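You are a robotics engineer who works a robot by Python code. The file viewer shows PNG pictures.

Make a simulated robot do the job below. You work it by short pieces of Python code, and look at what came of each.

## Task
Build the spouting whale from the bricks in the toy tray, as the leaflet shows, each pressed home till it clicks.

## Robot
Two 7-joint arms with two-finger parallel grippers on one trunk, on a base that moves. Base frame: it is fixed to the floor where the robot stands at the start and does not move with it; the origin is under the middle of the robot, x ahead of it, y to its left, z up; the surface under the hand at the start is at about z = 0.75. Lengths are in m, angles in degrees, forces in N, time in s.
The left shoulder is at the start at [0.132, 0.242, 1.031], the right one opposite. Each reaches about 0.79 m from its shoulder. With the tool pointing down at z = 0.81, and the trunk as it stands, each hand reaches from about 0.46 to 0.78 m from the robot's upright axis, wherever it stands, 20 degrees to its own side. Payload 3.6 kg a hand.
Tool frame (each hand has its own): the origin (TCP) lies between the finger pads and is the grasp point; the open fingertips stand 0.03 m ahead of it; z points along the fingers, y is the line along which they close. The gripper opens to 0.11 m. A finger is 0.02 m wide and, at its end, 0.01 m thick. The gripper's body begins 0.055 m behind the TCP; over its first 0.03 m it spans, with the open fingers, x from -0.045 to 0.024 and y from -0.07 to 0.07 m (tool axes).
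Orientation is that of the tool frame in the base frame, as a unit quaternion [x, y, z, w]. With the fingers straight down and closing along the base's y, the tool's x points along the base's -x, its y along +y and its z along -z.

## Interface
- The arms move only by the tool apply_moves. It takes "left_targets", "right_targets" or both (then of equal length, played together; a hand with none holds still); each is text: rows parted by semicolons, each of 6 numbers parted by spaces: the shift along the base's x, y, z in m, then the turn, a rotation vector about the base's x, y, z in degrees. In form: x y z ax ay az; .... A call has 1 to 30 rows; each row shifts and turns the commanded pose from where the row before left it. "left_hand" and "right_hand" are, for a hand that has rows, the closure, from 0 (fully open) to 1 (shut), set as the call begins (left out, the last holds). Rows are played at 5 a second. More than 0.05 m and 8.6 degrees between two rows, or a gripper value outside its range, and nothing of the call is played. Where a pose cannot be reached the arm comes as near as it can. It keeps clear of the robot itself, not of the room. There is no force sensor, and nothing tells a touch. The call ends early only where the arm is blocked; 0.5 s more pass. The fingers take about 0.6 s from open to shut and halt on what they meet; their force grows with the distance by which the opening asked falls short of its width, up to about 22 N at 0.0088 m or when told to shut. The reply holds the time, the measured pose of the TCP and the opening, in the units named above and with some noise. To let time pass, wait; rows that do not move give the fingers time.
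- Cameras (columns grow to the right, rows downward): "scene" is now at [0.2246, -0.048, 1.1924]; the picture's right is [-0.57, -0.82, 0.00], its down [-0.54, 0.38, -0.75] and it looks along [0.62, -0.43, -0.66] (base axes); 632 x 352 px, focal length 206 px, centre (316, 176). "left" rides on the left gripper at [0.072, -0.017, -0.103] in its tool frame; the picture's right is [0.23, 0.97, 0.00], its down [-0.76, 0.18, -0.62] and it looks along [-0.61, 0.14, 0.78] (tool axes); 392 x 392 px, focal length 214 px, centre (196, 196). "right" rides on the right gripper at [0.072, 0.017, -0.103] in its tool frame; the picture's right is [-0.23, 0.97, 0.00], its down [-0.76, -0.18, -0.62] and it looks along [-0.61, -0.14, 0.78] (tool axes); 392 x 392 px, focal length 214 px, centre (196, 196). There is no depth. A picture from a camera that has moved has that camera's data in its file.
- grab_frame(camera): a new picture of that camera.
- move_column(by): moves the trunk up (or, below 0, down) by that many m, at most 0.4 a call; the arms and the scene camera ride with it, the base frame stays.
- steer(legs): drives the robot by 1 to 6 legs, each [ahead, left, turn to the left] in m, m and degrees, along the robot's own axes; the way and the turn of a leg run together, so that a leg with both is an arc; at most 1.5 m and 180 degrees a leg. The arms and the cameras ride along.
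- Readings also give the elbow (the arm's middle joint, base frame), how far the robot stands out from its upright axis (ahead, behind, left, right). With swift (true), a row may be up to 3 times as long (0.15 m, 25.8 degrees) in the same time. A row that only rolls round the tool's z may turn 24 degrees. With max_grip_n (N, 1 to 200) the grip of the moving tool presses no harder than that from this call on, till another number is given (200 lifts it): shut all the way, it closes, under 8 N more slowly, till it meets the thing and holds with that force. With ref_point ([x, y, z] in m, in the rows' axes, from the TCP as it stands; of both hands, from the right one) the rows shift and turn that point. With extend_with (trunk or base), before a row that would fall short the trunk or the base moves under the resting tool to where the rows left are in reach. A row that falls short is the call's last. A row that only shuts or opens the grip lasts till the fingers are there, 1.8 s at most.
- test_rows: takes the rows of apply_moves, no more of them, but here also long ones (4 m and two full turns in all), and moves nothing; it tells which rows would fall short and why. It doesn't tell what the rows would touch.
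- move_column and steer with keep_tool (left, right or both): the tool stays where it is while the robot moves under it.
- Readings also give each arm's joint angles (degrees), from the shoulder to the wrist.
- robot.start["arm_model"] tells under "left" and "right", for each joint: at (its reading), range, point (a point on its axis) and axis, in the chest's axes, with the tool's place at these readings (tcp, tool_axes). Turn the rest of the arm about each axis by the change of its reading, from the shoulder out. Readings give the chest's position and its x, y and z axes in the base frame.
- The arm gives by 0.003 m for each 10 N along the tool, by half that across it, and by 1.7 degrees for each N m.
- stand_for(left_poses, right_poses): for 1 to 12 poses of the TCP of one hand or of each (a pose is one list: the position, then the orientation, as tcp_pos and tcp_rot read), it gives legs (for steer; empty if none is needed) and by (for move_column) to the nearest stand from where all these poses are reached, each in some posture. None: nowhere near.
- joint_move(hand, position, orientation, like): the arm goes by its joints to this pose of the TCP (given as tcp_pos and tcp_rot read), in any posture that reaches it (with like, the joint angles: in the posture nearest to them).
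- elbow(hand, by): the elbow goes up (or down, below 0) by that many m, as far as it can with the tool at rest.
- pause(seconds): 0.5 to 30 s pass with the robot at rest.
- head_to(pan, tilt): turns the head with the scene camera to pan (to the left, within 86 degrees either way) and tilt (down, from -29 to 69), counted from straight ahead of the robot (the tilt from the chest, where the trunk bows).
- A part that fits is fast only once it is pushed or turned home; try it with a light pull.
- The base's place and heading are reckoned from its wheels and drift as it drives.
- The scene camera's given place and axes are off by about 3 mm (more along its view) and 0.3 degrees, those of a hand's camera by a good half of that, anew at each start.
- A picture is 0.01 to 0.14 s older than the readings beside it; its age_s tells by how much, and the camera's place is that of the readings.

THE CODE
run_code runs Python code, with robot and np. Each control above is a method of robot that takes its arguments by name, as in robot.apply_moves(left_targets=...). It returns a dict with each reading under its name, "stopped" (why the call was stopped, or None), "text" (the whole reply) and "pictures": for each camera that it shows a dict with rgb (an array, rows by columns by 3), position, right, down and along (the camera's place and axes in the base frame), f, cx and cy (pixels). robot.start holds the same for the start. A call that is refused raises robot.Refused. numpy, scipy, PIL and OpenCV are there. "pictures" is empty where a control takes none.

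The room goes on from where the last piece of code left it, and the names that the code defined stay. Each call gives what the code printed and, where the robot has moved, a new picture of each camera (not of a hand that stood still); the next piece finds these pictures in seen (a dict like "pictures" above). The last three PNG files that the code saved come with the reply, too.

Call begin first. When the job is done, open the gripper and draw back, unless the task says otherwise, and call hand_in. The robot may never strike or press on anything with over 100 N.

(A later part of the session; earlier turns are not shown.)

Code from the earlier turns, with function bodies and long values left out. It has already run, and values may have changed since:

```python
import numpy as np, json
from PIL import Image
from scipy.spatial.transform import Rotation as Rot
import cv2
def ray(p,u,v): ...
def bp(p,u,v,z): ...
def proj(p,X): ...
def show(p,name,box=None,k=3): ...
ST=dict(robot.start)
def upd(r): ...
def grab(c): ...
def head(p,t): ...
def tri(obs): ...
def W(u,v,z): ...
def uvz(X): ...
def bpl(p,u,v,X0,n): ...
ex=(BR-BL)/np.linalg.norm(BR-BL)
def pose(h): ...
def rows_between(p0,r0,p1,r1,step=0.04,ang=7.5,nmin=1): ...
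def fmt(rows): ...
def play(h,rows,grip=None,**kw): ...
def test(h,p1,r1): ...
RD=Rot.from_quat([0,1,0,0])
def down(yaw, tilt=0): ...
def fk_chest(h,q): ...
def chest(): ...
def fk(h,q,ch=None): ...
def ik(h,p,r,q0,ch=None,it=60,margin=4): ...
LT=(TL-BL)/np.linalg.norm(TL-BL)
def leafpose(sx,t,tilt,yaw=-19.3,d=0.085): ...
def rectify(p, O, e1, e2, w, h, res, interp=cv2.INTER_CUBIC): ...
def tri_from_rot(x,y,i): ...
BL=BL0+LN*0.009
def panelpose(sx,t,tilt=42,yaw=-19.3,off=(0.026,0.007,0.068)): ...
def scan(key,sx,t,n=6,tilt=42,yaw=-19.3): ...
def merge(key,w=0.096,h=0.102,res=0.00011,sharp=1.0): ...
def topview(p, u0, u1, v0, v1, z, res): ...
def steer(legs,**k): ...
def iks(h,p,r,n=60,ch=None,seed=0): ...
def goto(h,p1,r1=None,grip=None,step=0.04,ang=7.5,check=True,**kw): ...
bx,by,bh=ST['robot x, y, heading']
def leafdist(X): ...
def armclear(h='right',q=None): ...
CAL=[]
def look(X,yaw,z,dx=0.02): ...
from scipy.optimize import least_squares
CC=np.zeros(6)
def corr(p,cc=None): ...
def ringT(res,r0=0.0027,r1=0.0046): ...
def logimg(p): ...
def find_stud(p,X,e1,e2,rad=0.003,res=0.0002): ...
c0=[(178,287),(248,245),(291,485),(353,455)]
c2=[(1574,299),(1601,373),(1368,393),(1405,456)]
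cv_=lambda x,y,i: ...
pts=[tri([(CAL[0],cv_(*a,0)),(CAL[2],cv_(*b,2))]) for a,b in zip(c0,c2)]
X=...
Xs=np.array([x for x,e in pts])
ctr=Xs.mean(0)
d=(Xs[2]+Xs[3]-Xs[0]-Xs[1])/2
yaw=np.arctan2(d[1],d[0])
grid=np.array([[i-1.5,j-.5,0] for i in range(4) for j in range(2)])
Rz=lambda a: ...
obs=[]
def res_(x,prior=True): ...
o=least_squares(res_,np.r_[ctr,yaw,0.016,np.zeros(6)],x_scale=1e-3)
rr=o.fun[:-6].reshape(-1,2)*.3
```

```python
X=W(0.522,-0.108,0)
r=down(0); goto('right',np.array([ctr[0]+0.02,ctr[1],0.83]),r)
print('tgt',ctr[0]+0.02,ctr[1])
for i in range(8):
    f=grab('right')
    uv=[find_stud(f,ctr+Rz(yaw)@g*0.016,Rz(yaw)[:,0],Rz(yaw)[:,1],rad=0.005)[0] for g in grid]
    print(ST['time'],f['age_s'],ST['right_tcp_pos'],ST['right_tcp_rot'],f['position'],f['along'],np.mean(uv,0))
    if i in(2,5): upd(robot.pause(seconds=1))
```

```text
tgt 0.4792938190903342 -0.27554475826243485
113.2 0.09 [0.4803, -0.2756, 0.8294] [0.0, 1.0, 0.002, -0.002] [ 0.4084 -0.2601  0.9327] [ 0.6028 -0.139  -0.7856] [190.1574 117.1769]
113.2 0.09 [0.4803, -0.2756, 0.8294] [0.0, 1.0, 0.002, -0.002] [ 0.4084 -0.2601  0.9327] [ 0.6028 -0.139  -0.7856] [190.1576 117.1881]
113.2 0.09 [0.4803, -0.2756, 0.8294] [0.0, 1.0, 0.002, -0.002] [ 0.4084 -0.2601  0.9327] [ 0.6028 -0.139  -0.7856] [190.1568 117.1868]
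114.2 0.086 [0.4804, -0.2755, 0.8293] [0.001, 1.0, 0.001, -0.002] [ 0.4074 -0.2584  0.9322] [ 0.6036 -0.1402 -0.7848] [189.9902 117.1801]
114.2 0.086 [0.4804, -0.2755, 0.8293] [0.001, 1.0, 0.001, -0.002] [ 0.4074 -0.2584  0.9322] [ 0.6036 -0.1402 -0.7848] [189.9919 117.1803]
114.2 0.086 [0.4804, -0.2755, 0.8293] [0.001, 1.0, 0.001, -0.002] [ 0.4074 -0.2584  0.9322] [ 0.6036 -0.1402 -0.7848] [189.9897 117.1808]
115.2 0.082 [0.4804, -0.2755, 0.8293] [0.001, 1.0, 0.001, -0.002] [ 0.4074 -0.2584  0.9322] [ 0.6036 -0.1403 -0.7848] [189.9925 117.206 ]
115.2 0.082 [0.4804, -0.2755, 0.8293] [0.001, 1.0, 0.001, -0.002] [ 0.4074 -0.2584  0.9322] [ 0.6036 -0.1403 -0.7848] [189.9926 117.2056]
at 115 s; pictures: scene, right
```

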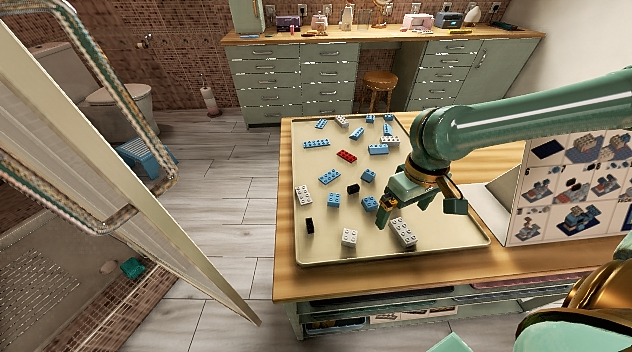

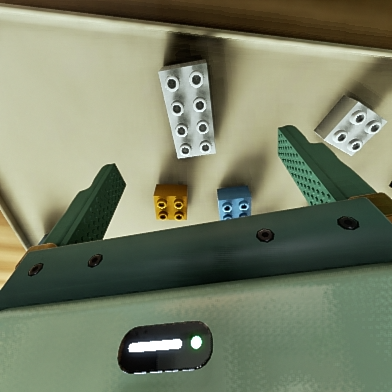

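```python
def rec():
    f=grab('right');f['tcp']=pose('right');f['q']=ST['right_joint angles'];f['base']=ST['robot x, y, heading'];f['ch']=chest();return f
def meas(f):
    return np.mean([find_stud(f,ctr+Rz(yaw)@g*0.016,Rz(yaw)[:,0],Rz(yaw)[:,1],rad=0.005)[0] for g in grid],0)
T1=[]
for d in [(0,0,0),(.002,0,0),(.002,0,0),(-.002,0,0),(-.002,0,0),(0,.002,0),(0,.002,0),(0,-.002,0),(0,-.002,0),(0.0005,0,0),(0.0005,0,0),(0.0005,0,0)]:
    play('right',[np.r_[d,0,0,0]])
    for k in range(2):
        if k: upd(robot.pause(seconds=0.5))
        f=rec();T1.append(f);p,r=f['tcp'];uv=meas(f)
        print(d if k==0 else '   ',p,r.inv().apply(f['position']-p)*1000,r.inv().apply(f['along']),uv.round(2),'err',(proj(f,ctr)-uv).round(2),f['base'])
```

```text
(0, 0, 0) [ 0.4803 -0.2755  0.8293] [  73.3452   17.1592 -102.5733] [-0.607  -0.1407  0.7821] [190.01 117.22] err [-1.02  3.79] [0.0922, 0.0477, 0.1]
    [ 0.4803 -0.2755  0.8293] [  73.3452   17.1592 -102.5733] [-0.607  -0.1407  0.7821] [190.   117.21] err [-1.   3.8] [0.0922, 0.0477, 0.1]
(0.002, 0, 0) [ 0.4819 -0.2752  0.8301] [  73.4584   16.7621 -103.9278] [-0.6079 -0.1397  0.7816] [189.14 115.53] err [-0.65  2.4 ] [0.0922, 0.0477, 0.1]
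    [ 0.4821 -0.2752  0.8299] [  73.5576   16.6617 -103.8274] [-0.6083 -0.1395  0.7813] [188.69 114.76] err [-0.2   3.02] [0.0922, 0.0477, 0.1]
(0.002, 0, 0) [ 0.4854 -0.2757  0.8298] [  73.6552   16.9605 -103.3262] [-0.6078 -0.1407  0.7815] [187.76 110.78] err [0.07 2.98] [0.0922, 0.0477, 0.1]
    [ 0.4852 -0.2757  0.8298] [  73.5482   16.8606 -103.473 ] [-0.6066 -0.1401  0.7825] [187.42 110.52] err [0.53 3.55] [0.0922, 0.0477, 0.1]
(-0.002, 0, 0) [ 0.4832 -0.2747  0.8295] [  72.9472   16.162  -103.5768] [-0.6075 -0.1396  0.7819] [188.21 113.24] err [-0.28  2.66] [0.0922, 0.0477, 0.1]
    [ 0.4834 -0.2747  0.8295] [  72.9474   16.262  -103.5766] [-0.6072 -0.1401  0.7821] [188.14 113.35] err [-0.33  2.36] [0.0922, 0.0477, 0.1]
(-0.002, 0, 0) [ 0.4798 -0.2749  0.828 ] [  71.5538   16.0682 -105.2826] [-0.6061 -0.1403  0.7829] [189.27 116.83] err [-0.09  1.93] [0.0922, 0.0477, 0.1]
    [ 0.4797 -0.2749  0.828 ] [  71.554    16.1682 -105.2824] [-0.6057 -0.1402  0.7832] [189.23 117.13] err [-0.2   1.91] [0.0922, 0.0477, 0.1]
(0, 0.002, 0) [ 0.4806 -0.2725  0.8294] [  70.8565   16.0671 -103.8448] [-0.6069 -0.1397  0.7824] [186.08 117.67] err [-0.72 -0.16] [0.0922, 0.0477, 0.1]
    [ 0.4807 -0.2727  0.8295] [  70.9565   16.0669 -103.8442] [-0.6074 -0.1392  0.7821] [186.05 117.2 ] err [-0.55  0.06] [0.0922, 0.0477, 0.1]
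(0, 0.002, 0) [ 0.4802 -0.2719  0.8294] [  71.1557   16.5659 -103.542 ] [-0.6075 -0.1399  0.782 ] [185.09 117.66] err [-0.81  1.07] [0.0922, 0.0477, 0.1]
    [ 0.4801 -0.2719  0.8295] [  70.9482   16.4662 -103.6842] [-0.6061 -0.1392  0.7832] [184.27 118.02] err [-0.01  0.77] [0.0922, 0.0477, 0.1]
(0, -0.002, 0) [ 0.4785 -0.2725  0.8297] [  69.6454   15.9749 -103.259 ] [-0.6071 -0.1413  0.782 ] [186.62 117.51] err [-0.67  1.04] [0.0922, 0.0477, 0.1]
    [ 0.4785 -0.2724  0.8295] [  69.5455   15.8682 -103.291 ] [-0.6064 -0.1408  0.7826] [186.89 117.73] err [-0.95  0.98] [0.0922, 0.0477, 0.1]
(0, -0.002, 0) [ 0.4788 -0.2745  0.8305] [  71.04     14.9634 -102.3869] [-0.6064 -0.1413  0.7825] [189.   117.48] err [1.59 1.76] [0.0922, 0.0477, 0.1]
    [ 0.4792 -0.2746  0.8301] [  71.0402   15.0634 -102.3867] [-0.606  -0.1414  0.7827] [189.31 116.66] err [1.12 2.32] [0.0922, 0.0477, 0.1]
(0.0005, 0, 0) [ 0.4792 -0.2746  0.8301] [  71.0402   15.0634 -102.3867] [-0.606  -0.1414  0.7827] [189.31 116.66] err [1.13 2.33] [0.0922, 0.0477, 0.1]
    [ 0.4792 -0.2746  0.8301] [  71.0402   15.0634 -102.3867] [-0.606  -0.1415  0.7827] [189.33 116.68] err [1.13 2.31] [0.0922, 0.0477, 0.1]
(0.0005, 0, 0) [ 0.4809 -0.274   0.8291] [  72.2593   14.7661 -104.739 ] [-0.6082 -0.1381  0.7818] [189.07 116.4 ] err [0.07 1.13] [0.0922, 0.0477, 0.1]
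    [ 0.4811 -0.274   0.8292] [  72.1496   14.7662 -104.8828] [-0.6068 -0.1382  0.7828] [188.91 115.54] err [0.21 1.75] [0.0922, 0.0477, 0.1]
(0.0005, 0, 0) [ 0.4814 -0.2747  0.8281] [  71.9611   16.2663 -104.5378] [-0.6081 -0.1405  0.7814] [188.63 115.28] err [-0.31  1.82] [0.0922, 0.0477, 0.1]
    [ 0.4809 -0.2755  0.8296] [  70.9494   17.0662 -103.683 ] [-0.6069 -0.1406  0.7823] [188.51 114.47] err [-0.26  1.88] [0.0922, 0.0477, 0.1]
at 127 s; pictures: scene
```

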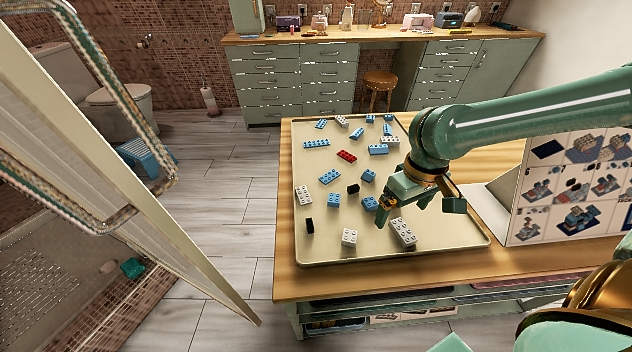

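```python
PITCH=0.016
def sgrid(n,m): return np.array([[i-(n-1)/2,j-(m-1)/2,0] for i in range(n) for j in range(m)])*PITCH
def fit_studs(p,studs,x0,zs=None,rad=0.004,minnc=0.45,minsc=0.12,verbose=False,iters=2):
    # x0=(x,y,z,yaw) origin of the stud list; level part. zs: sigma of z prior (None = free)
    x=np.array(x0,float);z0=x[2]
    for it in range(iters):
        R=Rz(x[3]);ob=[]
        for g in studs:
            f=find_stud(p,x[:3]+R@g,R[:,0],R[:,1],rad=rad if it==0 else 0.0018)
            if f and f[2]>minnc and f[1]>minsc: ob.append((g,f[0],f[1],f[2]))
        if len(ob)<2: return None
        G=np.array([o[0] for o in ob]);UV=np.array([o[1] for o in ob])
        fn=lambda y: np.r_[(proj(p,y[:3]+G@Rz(y[3]).T)-UV).ravel()/0.2,(y[2]-z0)/(zs or 0.02)]
        o=least_squares(fn,x,x_scale=1e-3,loss='soft_l1');x=o.x
    e=o.fun[:-1].reshape(-1,2)*0.2
    if verbose: print('n',len(ob),'rms %.2f'%np.sqrt((e**2).mean()),'sc %.2f nc %.2f'%(np.mean([o[2] for o in ob]),np.mean([o[3] for o in ob])))
    return dict(x=x,n=len(ob),rms=np.sqrt((e**2).mean()),G=G,UV=UV,e=e)
for c in CAL+T1[1::4]:
    f=fit_studs(c,sgrid(4,2),np.r_[ctr,yaw]);print(f['x'][:3]*1000,np.degrees(f['x'][3]).round(2),f['n'],f['rms'].round(2))
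```

```text
[ 457.5152 -274.8353  778.5659] -4.65 8 0.04
[ 457.8912 -275.5947  778.6425] -4.14 8 0.06
[ 459.6358 -276.3736  778.8203] -4.53 8 0.04
[ 459.1007 -276.5554  777.4579] -4.46 8 0.06
[ 456.9982 -273.8133  777.6976] -4.55 8 0.04
[ 458.7859 -273.5737  779.944 ] -4.57 8 0.05
[ 456.7841 -273.8906  778.1593] -4.59 8 0.06
[ 456.7098 -274.9341  778.9687] -4.55 8 0.05
[ 457.7041 -274.6988  779.0677] -4.68 8 0.03
[ 458.4457 -274.8981  779.1745] -4.56 8 0.03
[ 457.4047 -275.6287  778.4374] -4.62 8 0.03
[ 457.5299 -274.9457  779.9146] -4.49 8 0.03
at 127 s; pictures: none, as the robot has not moved
```

```python
ms=[];Ms=[]
for f in T1[1::2]+CAL:
    p,r=f['tcp'];ms.append(r.inv().apply(f['position']-p));Ms.append(r.inv()*Rot.from_matrix(np.stack([f['right'],f['down'],f['along']],1)))
print(np.mean(ms,0),Rot.concatenate(Ms).mean().as_matrix().T)
MNT=np.array([0.072,0.0167,-0.1033]);MR=Rot.concatenate(Ms).mean()
def shot():
    f=grab('right');f['tcp']=pose('right');f['w']=ST['right_width']
    Rc=Rot.from_matrix(np.stack([f['right'],f['down'],f['along']],1));Rt=Rc*MR.inv()
    f['right'],f['down'],f['along']=Rc.as_matrix().T
    f['R']=Rt;f['p']=f['position']-Rt.apply(MNT);return f
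def toolcam(f):
    logimg(f);q=dict(f);q['position']=MNT.copy();q['right'],q['down'],q['along']=MR.as_matrix().T;return q
def yaw_of(r): 
    x=r.apply([-1,0,0]);return np.degrees(np.arctan2(x[1],x[0]))
wrap=lambda a:(a+180)%360-180
def rel(d=(0,0,0),rv=(0,0,0),grip=None,step=0.04,ang=7.5,hold=0,**kw):
    d=np.array(d,float);rv=np.array(rv,float)
    n=max(1,int(np.ceil(np.linalg.norm(d)/step-1e-9)),int(np.ceil(np.linalg.norm(rv)/ang)))
    return play('right',[np.r_[d/n,rv/n]]*n+[np.zeros(6)]*hold,grip,**kw)
def wait(t=0.5): upd(robot.pause(seconds=t))
G=lambda w: float(np.clip(1-w/0.11,0,1))
FLOOR=0.7553
goto('right',np.array([0.458,-0.275,0.83]),down(-4.5),grip=G(0.05));wait()
f=shot();r=fit_studs(f,sgrid(4,2),np.r_[0.458,-0.275,0.7786,np.radians(-4.5)],verbose=True)
print(r['x'],f['p'],yaw_of(f['R']),f['w'],ST['right_joint angles'])
show(f,'a.png',(100,40,300,240),5)
```

```text
[ 0.072   0.0163 -0.1036] [[-0.227   0.9739 -0.001 ]
 [-0.7617 -0.1782 -0.6229]
 [-0.6068 -0.1406  0.7823]]
n 8 rms 0.06 sc 1.11 nc 0.88
[ 0.4578 -0.2742  0.7784 -0.0803] [ 0.4583 -0.2744  0.8288] -4.43684293264803 0.0503 [-9.0, 106.2, 18.2, 142.8, 116.0, -86.5, 88.6]
at 128 s; pictures: scene, right, a.png
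```

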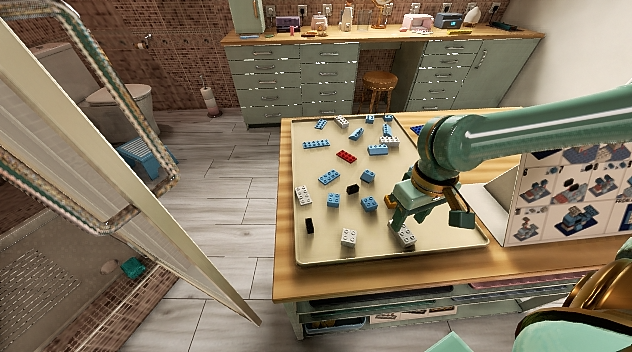

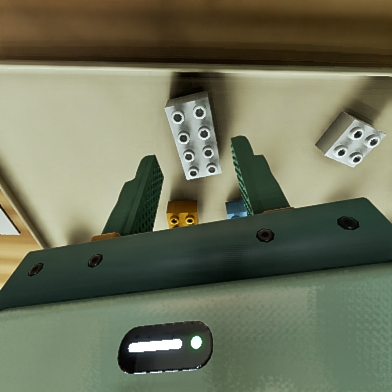

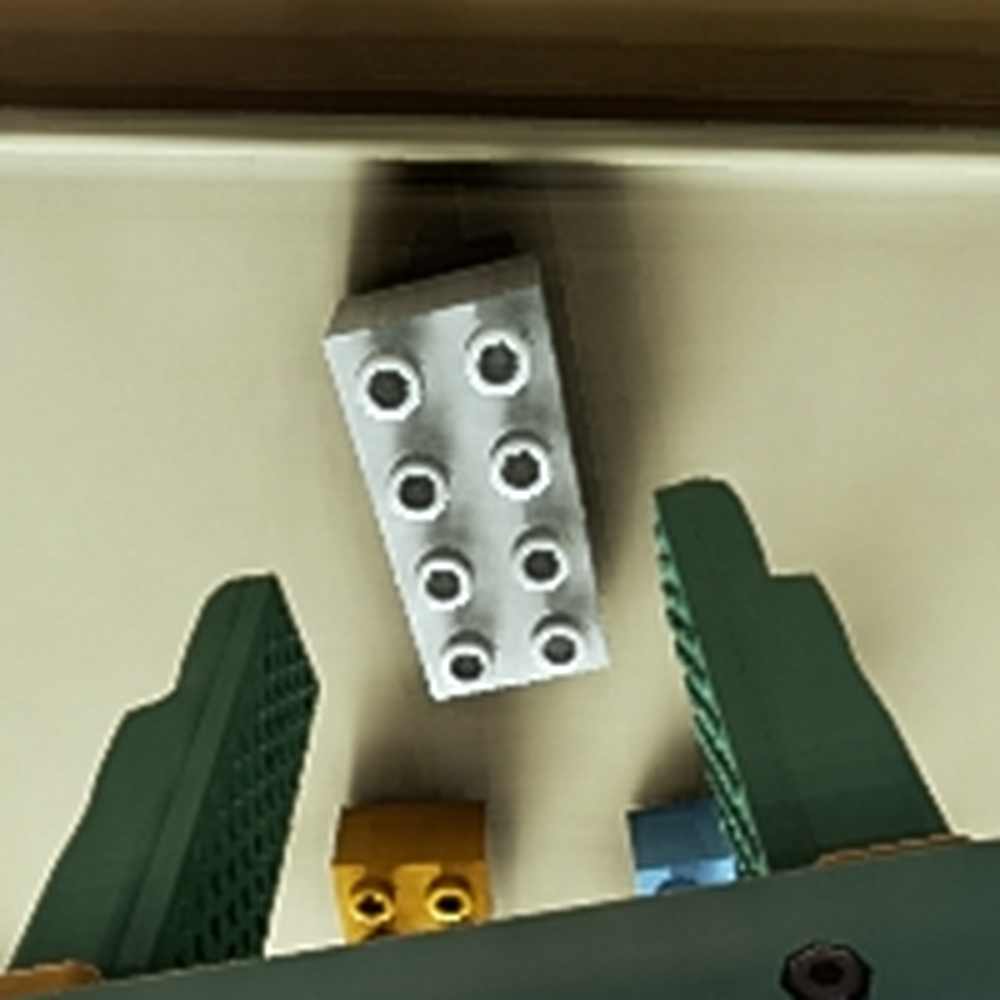

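```python
def infit(f,studs,x0,**k):
    # fit in the flipped tool frame: x forward(-tool x), y left, z up, origin TCP
    q=toolcam(f);F=RD.as_matrix()
    for kk in('position','right','down','along'): q[kk]=F@q[kk]
    return fit_studs(q,studs,x0,**k),q
d=np.r_[r['x'][:2],r['x'][2]-0.0232+0.006+0.03]-f['p'];print(d)
rel(d,step=0.012);wait()
f1=shot();a,_=infit(f1,sgrid(4,2),[0,0,-0.013,0],verbose=True);print(a['x']*1000)
rel(grip=1.0,hold=3);print(ST['right_width'])
f2=shot();a,_=infit(f2,sgrid(4,2),[0,0,-0.013,0],verbose=True);print(a['x']*1000)
rel([0,0,0.03],step=0.01);wait()
f3=shot();a,_=infit(f3,sgrid(4,2),[0,0,-0.013,0],verbose=True);print(a['x']*1000,ST['right_width'])
show(np.hstack([x['rgb'][70:230,120:280] for x in(f1,f2,f3)]),'a.png',k=4)
```

```text
[-0.0006  0.0001 -0.0376]
n 8 rms 0.05 sc 1.24 nc 0.87
[ -0.6676   0.2604 -13.6016  -1.3522]
0.0306
n 8 rms 0.06 sc 1.17 nc 0.84
[ -0.4884  -0.3588 -13.2225  -2.0028]
n 8 rms 0.05 sc 1.15 nc 0.85
[ -0.4091  -0.3794 -13.3145  -1.6354] 0.0306
at 133 s; pictures: scene, right, a.png
```

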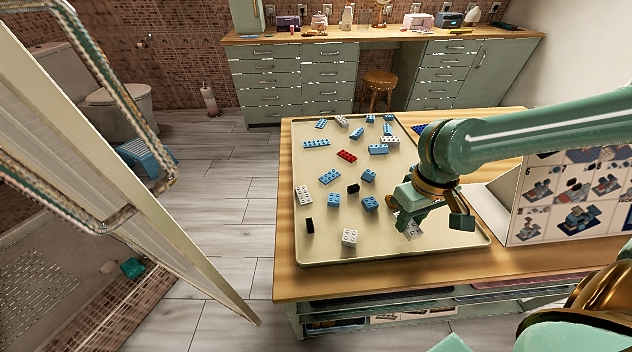

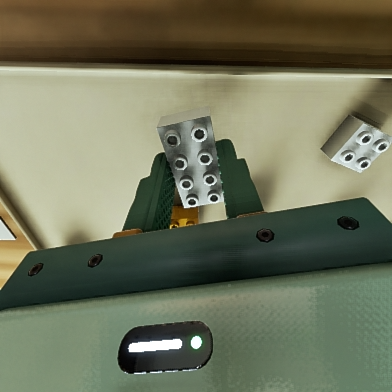

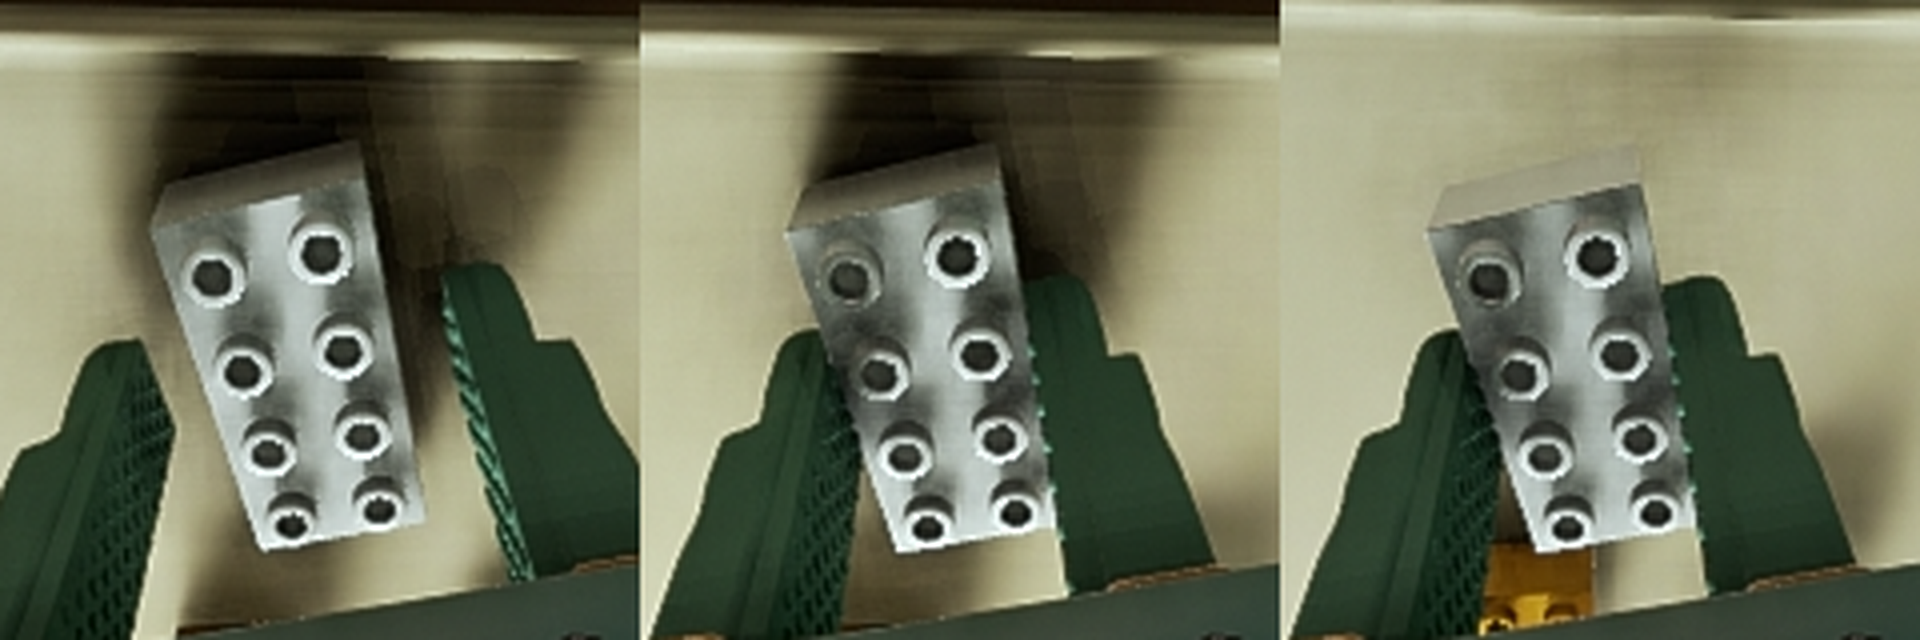

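```python
rel([0,0,0.025])
goto('right',W(0.715,-0.158,0.846),down(-19.3));wait()
print(ST['right_joint angles'],armclear(),uvz(np.array(ST['right_elbow'])))
f=shot()
```

```text
[-26.9, 120.5, 28.4, 96.5, 133.0, -80.8, 63.6] 0.11573719310270893 [ 0.4923 -0.315   1.1321]
at 136 s; pictures: scene, right
```

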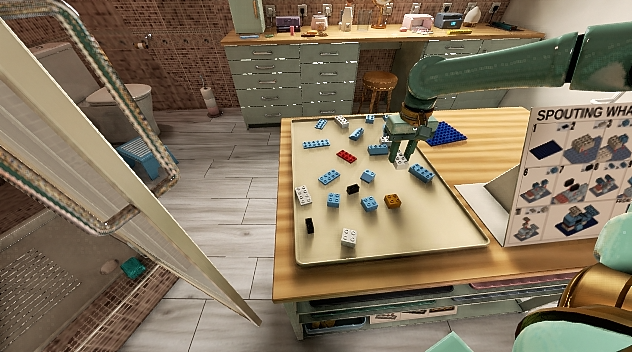

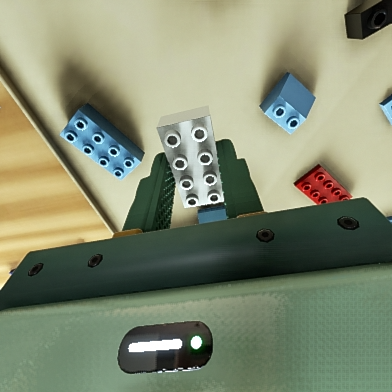

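```python
rel([0,0,-0.025]);print(armclear(),uvz(np.array(ST['right_elbow'])))
if armclear()<0.1:
    r=upd(robot.elbow(hand='right',by=0.04));print(armclear(),uvz(np.array(ST['right_elbow'])),ST['right_joint angles'])
wait()
z=(pose('right')[0][2]+shot()['p'][2])/2
rel([0,0,0.7920-z],step=0.008);wait();print(armclear(),pose('right')[0])
f1=shot();a,_=infit(f1,sgrid(4,2),[0,0,-0.013,0],verbose=True);print(a['x']*1000)
rel(grip=G(0.046),hold=2);wait()
f2=shot();a,_=infit(f2,sgrid(4,2),[0,0,-0.013,0],verbose=True);print(a['x']*1000,f2['p'])
rel([0,0,0.055],step=0.02)
```

```text
0.10536581787485685 [ 0.4997 -0.3144  1.1205]
0.09743409768491791 [ 0.6235 -0.3862  0.7921]
n 8 rms 0.04 sc 1.13 nc 0.88
[ -0.5048  -0.3174 -13.305   -1.1896]
n 8 rms 0.03 sc 1.13 nc 0.88
[ -0.7681  -0.4346 -12.8406  -0.6812] [ 0.6239 -0.3852  0.7908]
at 141 s; pictures: scene, right
```

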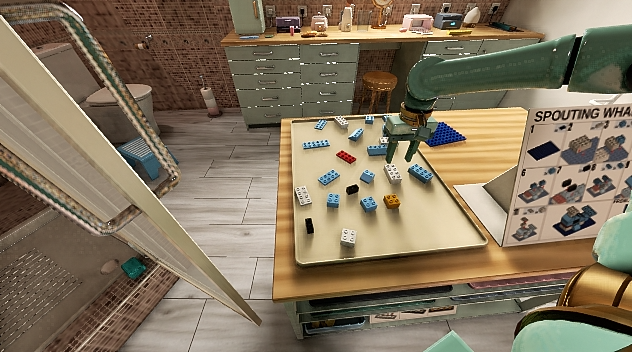

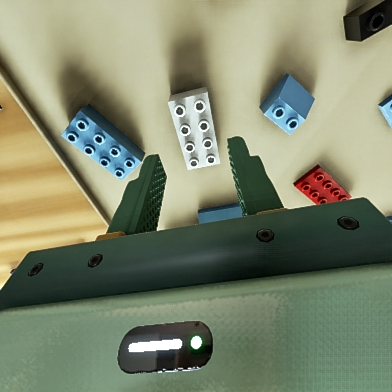

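```python
def coarse(p,studs,x0,srad=0.012,yr=25,res=0.0005):
    ext=np.abs(studs[:,:2]).max()*1.5+srad+0.008;n=int(ext/res);g=np.arange(-n,n+1)*res
    Gd=np.array(x0[:3])+g[None,:,None]*np.array([1,0,0])+g[:,None,None]*np.array([0,1,0])
    uv=proj(p,Gd).astype(np.float32)-0.5
    a=cv2.remap(logimg(p),uv[...,0],uv[...,1],cv2.INTER_LINEAR,borderMode=cv2.BORDER_REPLICATE)
    T=ringT(res);h=T.shape[0]//2
    sc=np.pad(np.clip(cv2.matchTemplate(a,T,cv2.TM_CCOEFF_NORMED),0,1)**2,h)
    m=int(srad/res);best=(-1,)
    for dy in np.arange(-yr,yr+.1,2):
        y=x0[3]+np.radians(dy);S=np.round(studs@Rz(y).T/res).astype(int)
        acc=sum(sc[n-m+s[1]:n+m+1+s[1],n-m+s[0]:n+m+1+s[0]] for s in S)/len(S)
        iy,ix=np.unravel_index(acc.argmax(),acc.shape)
        if acc[iy,ix]>best[0]: best=(acc[iy,ix],np.array([x0[0]+(ix-m)*res,x0[1]+(iy-m)*res,x0[2],y]))
    return best
def locate(p,studs,x0,srad=0.012,yr=25,zs=None,**k):
    sc,x=coarse(p,studs,x0,srad,yr);r=fit_studs(p,studs,x,zs=zs,rad=0.0025,**k)
    if r: r['sc']=sc
    return r
def mark(p,r,studs,name,k=5,half=70):
    X=r['x'][:3]+studs@Rz(r['x'][3]).T;uv=proj(p,X);c=np.clip(uv.mean(0).astype(int),half,392-half)
    im=cv2.resize(p['rgb'][c[1]-half:c[1]+half,c[0]-half:c[0]+half],None,fx=k,fy=k,interpolation=cv2.INTER_CUBIC)
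    for q in (uv-c+half)*k: cv2.drawMarker(im,(int(q[0]),int(q[1])),(255,0,255),cv2.MARKER_CROSS,9,1)
    if name: Image.fromarray(im).save(name)
    return im
HB=0.0192;HP=0.0064;HS=0.004
X=W(0.518,0.017,FLOOR+HB+HS)
goto('right',np.r_[X[:2],0.846],down(-40),grip=G(0.05));wait()
f=shot();r=locate(f,sgrid(2,2),np.r_[X,np.radians(-42)],yr=44,verbose=True);print(r['x'],np.degrees(r['x'][3]),r['sc'],ST['right_joint angles'])
mark(f,r,sgrid(2,2),'a.png')
```

```text
n 4 rms 0.02 sc 0.90 nc 0.87
[ 0.4964 -0.1555  0.7782 -0.6903] -39.552466692717815 0.6710857 [-29.5, 137.9, 41.8, 136.7, 119.5, -67.3, 136.7]
at 144 s; pictures: scene, right, a.png
```

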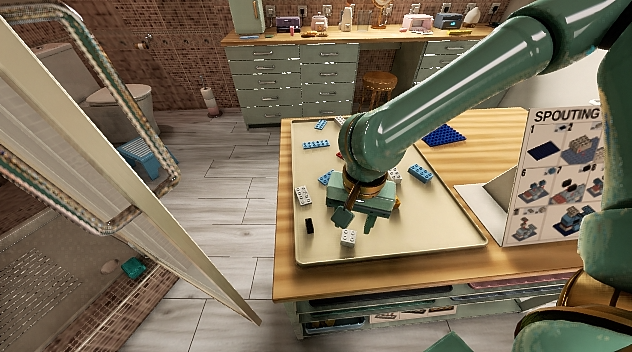

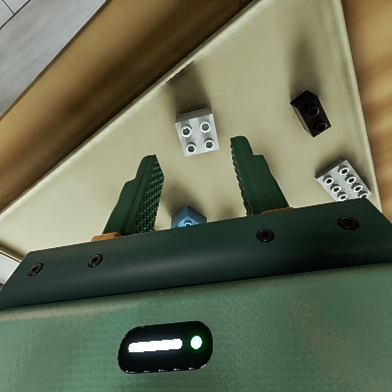

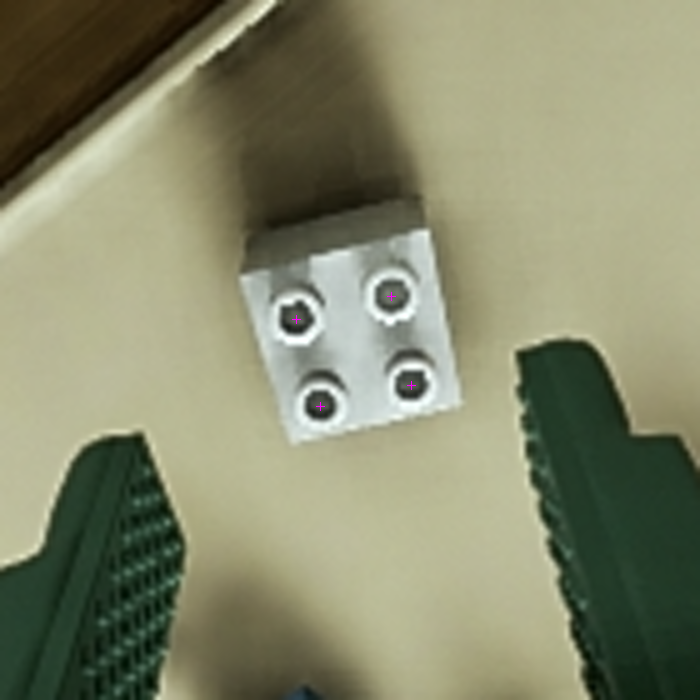

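```python
def align(f,r,z=None,off=(0,0),dyaw=0):
    # bring the TCP over the part's point off (part axes), tool yaw = part yaw + dyaw
    T=r['x'][:3]+Rz(r['x'][3])@np.r_[off,0]
    d=T-f['p'];d[2]=0 if z is None else z-f['p'][2]
    rv=np.degrees((down(np.degrees(r['x'][3])+dyaw)*f['R'].inv()).as_rotvec())
    rel(d,rv,step=0.012);return d,rv
def setdown(zt,wopen,rise=0.055):
    wait();z=(pose('right')[0][2]+shot()['p'][2])/2
    rel([0,0,zt-z],step=0.01);wait()
    rel(grip=G(wopen),hold=2);rel([0,0,rise],step=0.02)
align(f,r,z=0.7915);wait()
rel(grip=1.0,hold=3);print(ST['right_width'])
rel([0,0,0.055],step=0.015)
f2=shot();a,_=infit(f2,sgrid(2,2),[0,0,-0.013,0],verbose=True);print(a['x']*1000)
goto('right',W(0.79,0.04,0.846),down(-19.3));print(ST['right_joint angles'],armclear())
f=shot();show(f,'a.png',k=2)
```

```text
0.0307
n 4 rms 0.08 sc 1.20 nc 0.84
[ -0.3952  -0.1865 -12.7608  -0.0692]
[-63.9, 146.7, 75.3, 65.4, 131.2, -100.3, 81.1] 0.17793948155354664
at 150 s; pictures: scene, right, a.png
```

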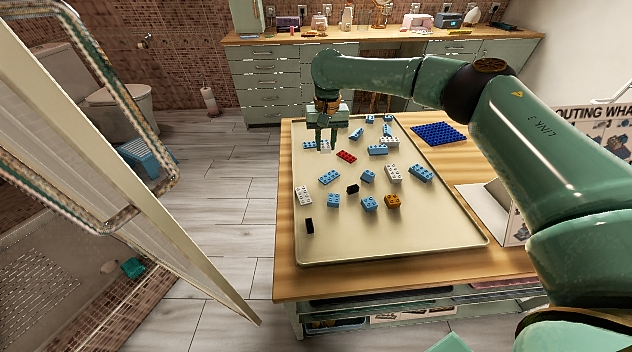

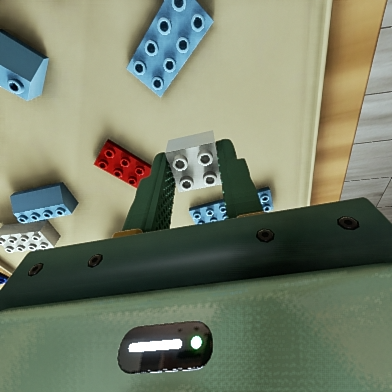

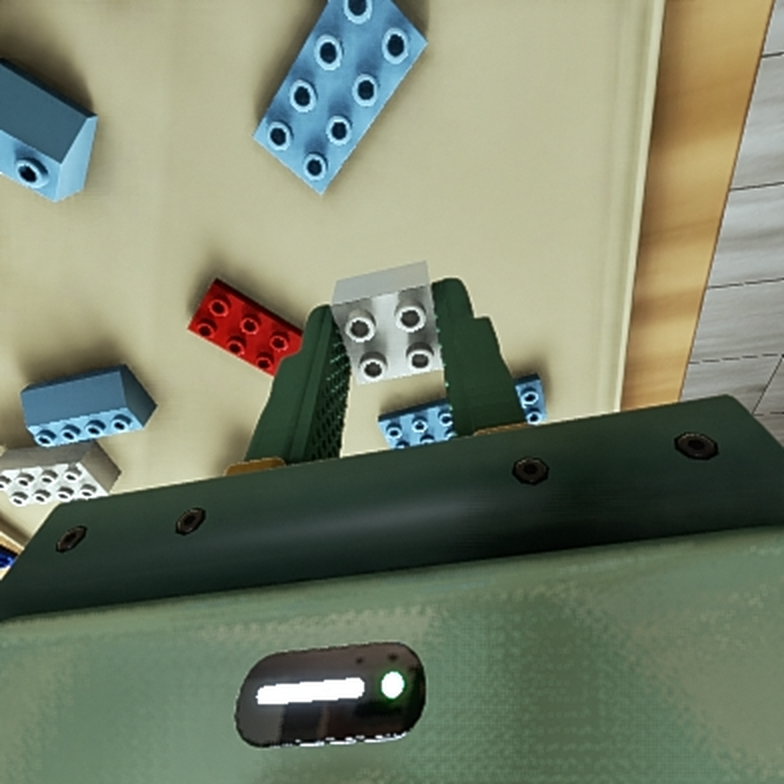

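```python
print(test('right',W(0.79,0.04,0.7915),down(-19.3)))
setdown(0.7918,0.046);print(ST['right_joint angles'])
X=W(0.557,0.10,FLOOR+HB+HS)
goto('right',np.r_[X[:2],0.84],down(-15),grip=G(0.035));wait();print(ST['right_joint angles'])
f=shot();r=locate(f,sgrid(2,1),np.r_[X,np.radians(-15)],yr=30,zs=0.0005,verbose=True,minsc=0.03,minnc=0.3)
if r: print(r['x'],np.degrees(r['x'][3]),r['sc']);mark(f,r,sgrid(2,1),'a.png')
show((255*(f['rgb']/255.)**0.5).astype(np.uint8),'b.png',(150,70,250,170),8)
```

```text
right hand would fall short: row 2 (row 2: joint 1, 2 at its end (1 is at the shoulder); short by 0.019 m and 0.0 degrees; another posture of the arm reaches the last pose; with extend_with the robot looks for a place from which the rows are in reach)
[-60.6, 146.5, 72.8, 66.1, 134.4, -100.9, 81.1]
[-52.7, 144.5, 67.3, 119.7, 123.4, -86.4, 119.8]
n 2 rms 0.27 sc 0.79 nc 0.60
[ 0.5643 -0.0852  0.7786 -0.2027] -11.612464312489093 0.35198337
at 157 s; pictures: scene, right, a.png, b.png
```

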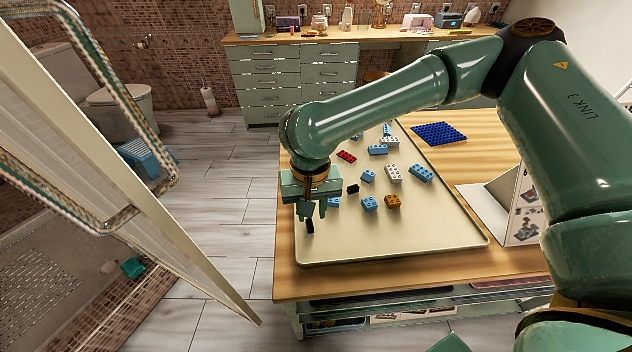

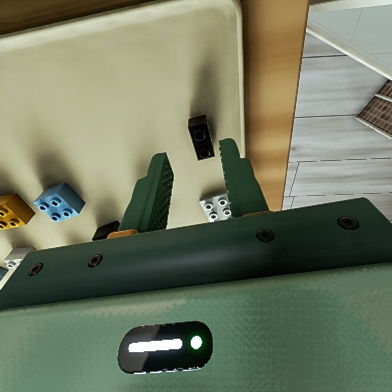

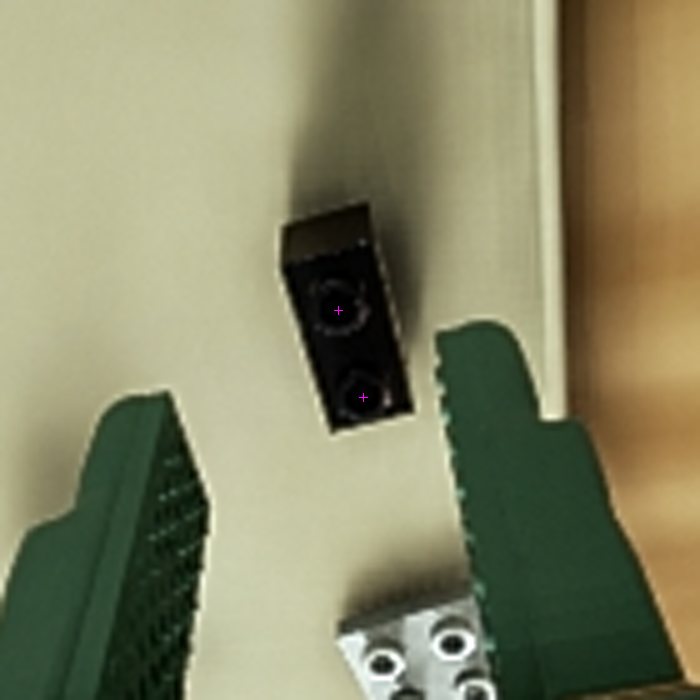

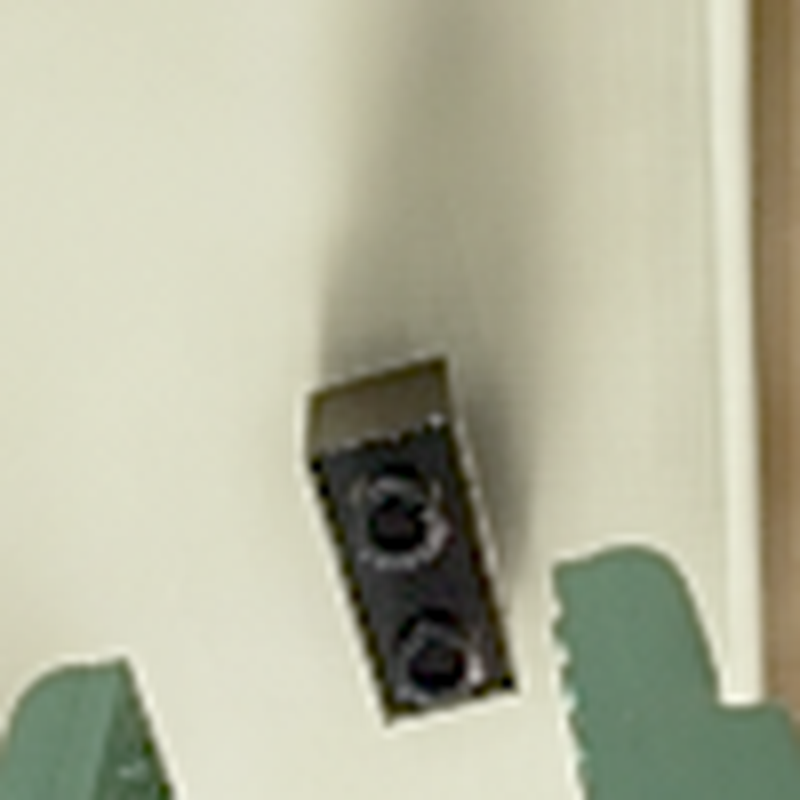

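```python
print(uvz(np.array(ST['right_elbow'])))
upd(robot.elbow(hand='right',by=-0.08));print(ST['right_joint angles'],uvz(np.array(ST['right_elbow'])),armclear())
blk=r
goto('right',W(0.74,0.07,0.85),down(-19.3));wait();print(ST['right_joint angles'],armclear())
f=shot();X=W(0.79,0.04,FLOOR+HB+HS)
r=locate(f,sgrid(2,2),np.r_[X,np.radians(-19)],srad=0.03,yr=44,verbose=True);print(uvz(r['x'][:3]),np.degrees(r['x'][3]))
show(f,'a.png',(60,0,330,240),4)
print(test('right',W(0.775,0.10,0.7915),down(-19.3)))
```

```text
[ 0.5748 -0.177   1.1091]
[-66.2, 141.6, 82.8, 119.6, 123.7, -101.9, 127.3] [ 0.5767 -0.1872  1.0543] 0.15183044858772238
[-59.4, 145.5, 71.3, 79.8, 131.2, -96.6, 91.2] 0.17486039156292657
n 2 rms 0.00 sc 0.93 nc 0.85
[0.7893 0.0382 0.7782] -19.420208405366296
right hand would fall short: row 1, 2 (row 1: joint 1, 2 at its end (1 is at the shoulder); short by 0.019 m and 0.0 degrees; another posture of the arm reaches the last pose; with extend_with the robot looks for a place from which the rows are in reach)
at 160 s; pictures: scene, right, a.png
```

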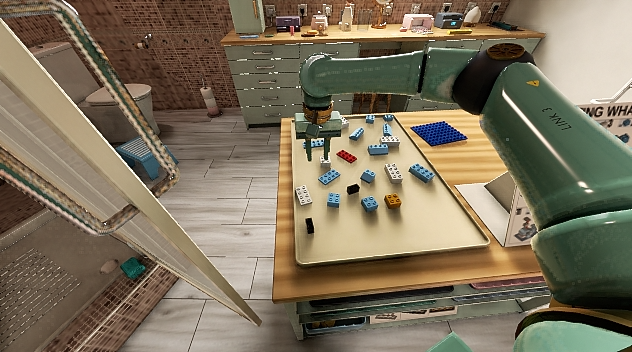

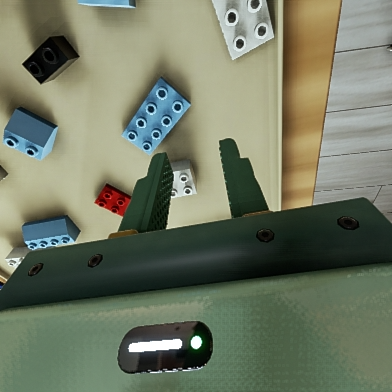

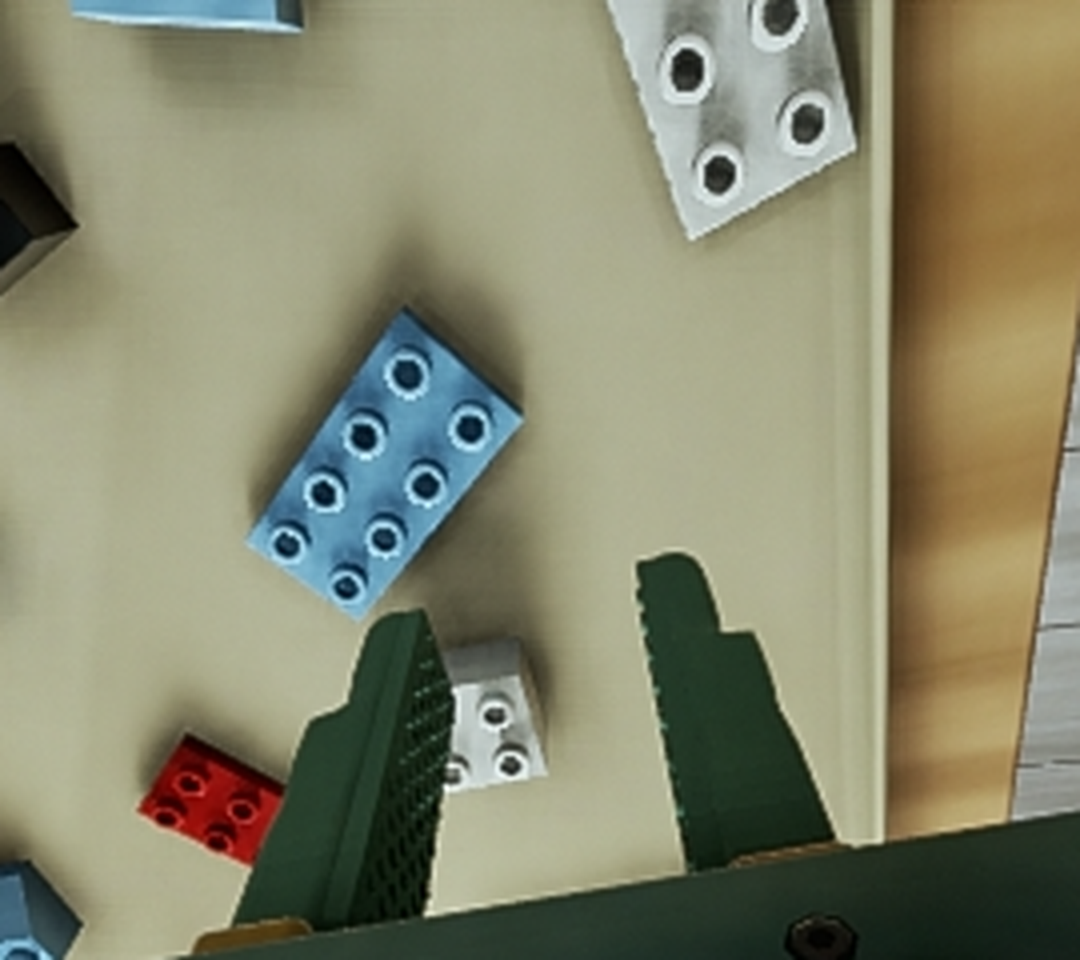

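```python
def rel(d=(0,0,0),rv=(0,0,0),grip=None,step=0.04,ang=7.5,hold=0,check=True,**kw):
    d=np.array(d,float);rv=np.array(rv,float)
    n=max(1,int(np.ceil(np.linalg.norm(d)/step-1e-9)),int(np.ceil(np.linalg.norm(rv)/ang)))
    rows=[np.r_[d/n,rv/n]]*n+[np.zeros(6)]*hold
    if check and (np.linalg.norm(d)>0.004 or np.linalg.norm(rv)>3):
        t=robot.test_rows(right_targets=fmt(rows[:30]))['text']
        if 'every row is in reach' not in t: raise RuntimeError(t)
    r=play('right',rows,grip,**kw)
    if check and (r.get('stopped') or 'short' in r['text']): raise RuntimeError(r['text'])
    return r
goto('right',W(0.66,0.03,0.97),down(-19.3));print(ST['right_joint angles'])
q0=np.array(ST['right_joint angles']);p,r_=pose('right')
q1,e=ik('right',p,r_,[125,15,-110,105,140,-90,100]);print(q1,e)
for a in np.linspace(0,1,9):
    q=q0+(q1-q0)*a;T,A,pts,_=fk('right',q);print(uvz(T),uvz(pts[5]),uvz(pts[3]),round(armclear(q=q),3))
```

```text
[-40.0, 135.4, 70.6, 100.0, 148.1, -109.9, 106.3]
[ 144.5844   43.0329 -115.9689   99.8392  148.7628 -104.9671  102.1686] 1.838436603834327e-05
[0.659  0.0307 0.9706] [0.6599 0.0313 1.1606] [ 0.5401 -0.232   1.1494] 0.183
[ 0.6886 -0.0977  1.0082] [ 0.6722 -0.0923  1.1974] [ 0.4767 -0.3048  1.1757] 0.206
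[ 0.6801 -0.1976  1.0058] [ 0.6618 -0.2112  1.1945] [ 0.4198 -0.3639  1.1513] 0.143
[ 0.6661 -0.234   0.9647] [ 0.654  -0.2829  1.1479] [ 0.3935 -0.3968  1.0934] 0.088
[ 0.6651 -0.1992  0.9193] [ 0.6676 -0.2826  1.09  ] [ 0.4081 -0.3973  1.0326] 0.068
[ 0.6689 -0.1177  0.9007] [ 0.6931 -0.2167  1.0611] [ 0.4545 -0.3689  1.0002] 0.059
[ 0.6635 -0.0308  0.9109] [ 0.7045 -0.1177  1.0749] [ 0.5088 -0.3222  1.0149] 0.083
[0.6541 0.0253 0.9347] [ 0.6893 -0.0249  1.1146] [ 0.5424 -0.2714  1.0762] 0.114
[0.6593 0.0312 0.9704] [0.6603 0.0321 1.1604] [ 0.5338 -0.2281  1.166 ] 0.2
at 161 s; pictures: scene, right
```

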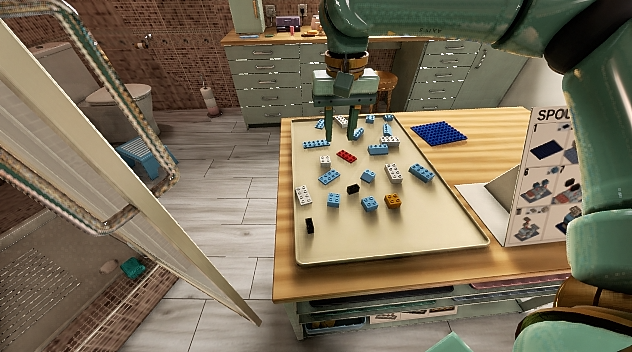

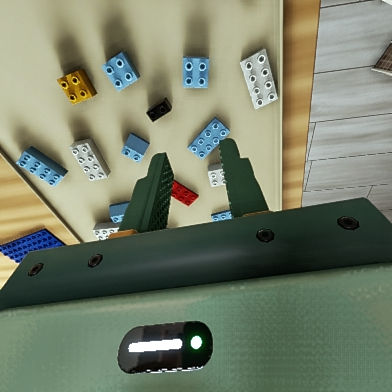

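```python
steer([[-0.2,0,0]])
p,r_=pose('right');q0=np.array(ST['right_joint angles'])
q1,e=ik('right',p,r_,[135,35,-110,100,148,-100,100]);print(q1,e)
cl=min(armclear(q=q0+(q1-q0)*a) for a in np.linspace(0,1,12));print(cl)
if cl>0.14:
    upd(robot.joint_move(hand='right',position=list(p),orientation=list(r_.as_quat()),like=list(q1)))
    print(ST['right_joint angles'])
    steer([[0.2,0,0]]);print(armclear(),uvz(np.array(ST['right_elbow'])))
    print(test('right',W(0.775,0.10,0.7915),down(-19.3)))
```

```text
[-0.1079, 0.0447, -0.1] [0.595, 0.31, 0.573, 0.515]
[ 143.1108   43.4815 -113.7423   99.7409  148.6962 -106.787   103.6047] 0.00013115794323019135
0.09371376319090749
at 163 s; pictures: scene, right, left
```

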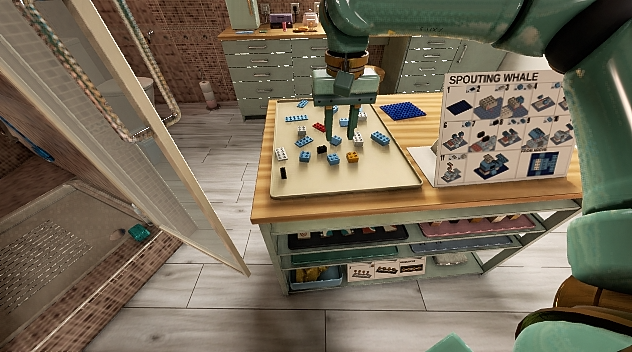

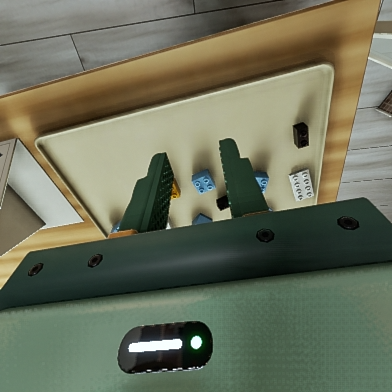

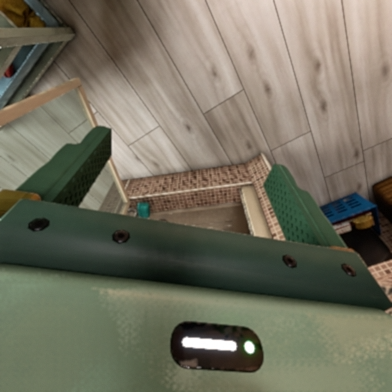

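```python
def column(by):
    r=upd(robot.move_column(by=by));print(ST['chest position'],ST['chest axes'][0],ST['trunk travel left (down, up)'],ST['stands out']);return r
column(0.12)
p,r_=pose('right');q0=np.array(ST['right_joint angles']);print(p,q0)
q1,e=ik('right',p,r_,[135,35,-110,100,148,-100,100]);print(q1,e)
cl=min(armclear(q=q0+(q1-q0)*a) for a in np.linspace(0,1,12));print(cl)
if cl>0.14 and e<1e-3:
    upd(robot.joint_move(hand='right',position=list(p),orientation=list(r_.as_quat()),like=list(q1)))
    print(ST['right_joint angles'])
    column(-0.12)
    print(ST['right_joint angles'],uvz(np.array(ST['right_elbow'])),uvz(pose('right')[0]))
```

```text
[-0.0441, 0.0445, 1.1572] [0.9843, 0.0007, -0.1767] [-0.271, 0.492] [0.599, 0.31, 0.531, 0.473]
[ 0.4358 -0.1879  1.0903] [-39.6 146.6  50.9  86.8 153.1 -95.9  86.9]
[ 131.5459   37.0997 -114.9843   85.967   148.7188 -106.2964   95.6618] 1.907892035637122e-06
0.12907243494881465
at 165 s; pictures: scene, right, left
```

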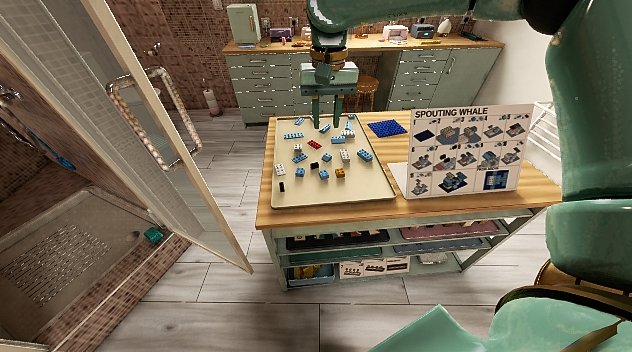

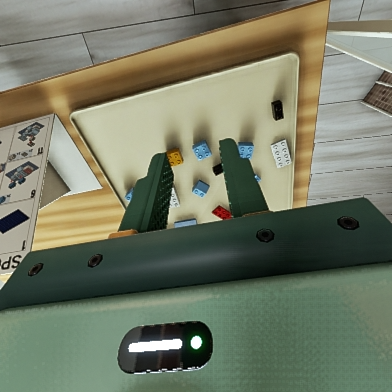

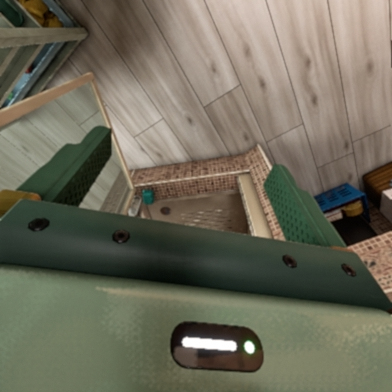

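```python
column(0.06)
p,r_=pose('right');q0=np.array(ST['right_joint angles']);print(p,q0)
q1,e=ik('right',p,r_,[130,35,-110,90,148,-100,100]);print(q1,e)
cl=min(armclear(q=q0+(q1-q0)*a) for a in np.linspace(0,1,12));print(cl)
if cl>0.14 and e<1e-3:
    upd(robot.joint_move(hand='right',position=list(p),orientation=list(r_.as_quat()),like=list(q1)))
    print(ST['right_joint angles'])
    column(-0.18)
    print(ST['right_joint angles'],uvz(np.array(ST['right_elbow'])),uvz(pose('right')[0]),ST['left_tcp_pos'])
    if uvz(np.array(ST['right_elbow']))[2]>1.1: steer([[0.2,0,0]]);print(armclear())
    print(test('right',W(0.775,0.10,0.7915),down(-19.3)))
```

```text
[-0.0621, 0.0457, 1.2173] [0.9925, 0.0007, -0.1226] [-0.331, 0.432] [0.598, 0.31, 0.528, 0.471]
[ 0.4337 -0.1894  1.1512] [ -49.1  146.6   58.5   81.   151.2 -102.1   89.3]
[ 126.5175   35.4113 -113.9872   81.0083  148.9333 -107.7686   93.7548] 7.377188330249982e-05
0.1571885801814138
[125.1, 35.6, -112.0, 80.7, 148.2, -109.1, 94.6]
[0.0044, 0.0449, 1.037] [0.9504, 0.0007, -0.3112] [-0.151, 0.612] [0.596, 0.31, 0.516, 0.515]
[140.2, 44.7, -109.8, 99.9, 148.1, -109.9, 105.7] [ 0.3514 -0.2983  1.1527] [ 0.4711 -0.0359  0.9726] [0.254, 0.4649, 1.0012]
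[0.0942, 0.0446, -0.2] [0.596, 0.314, 0.516, 0.515]
0.18538696807357355
every row is in reach
at 180 s; pictures: scene, right, left
```

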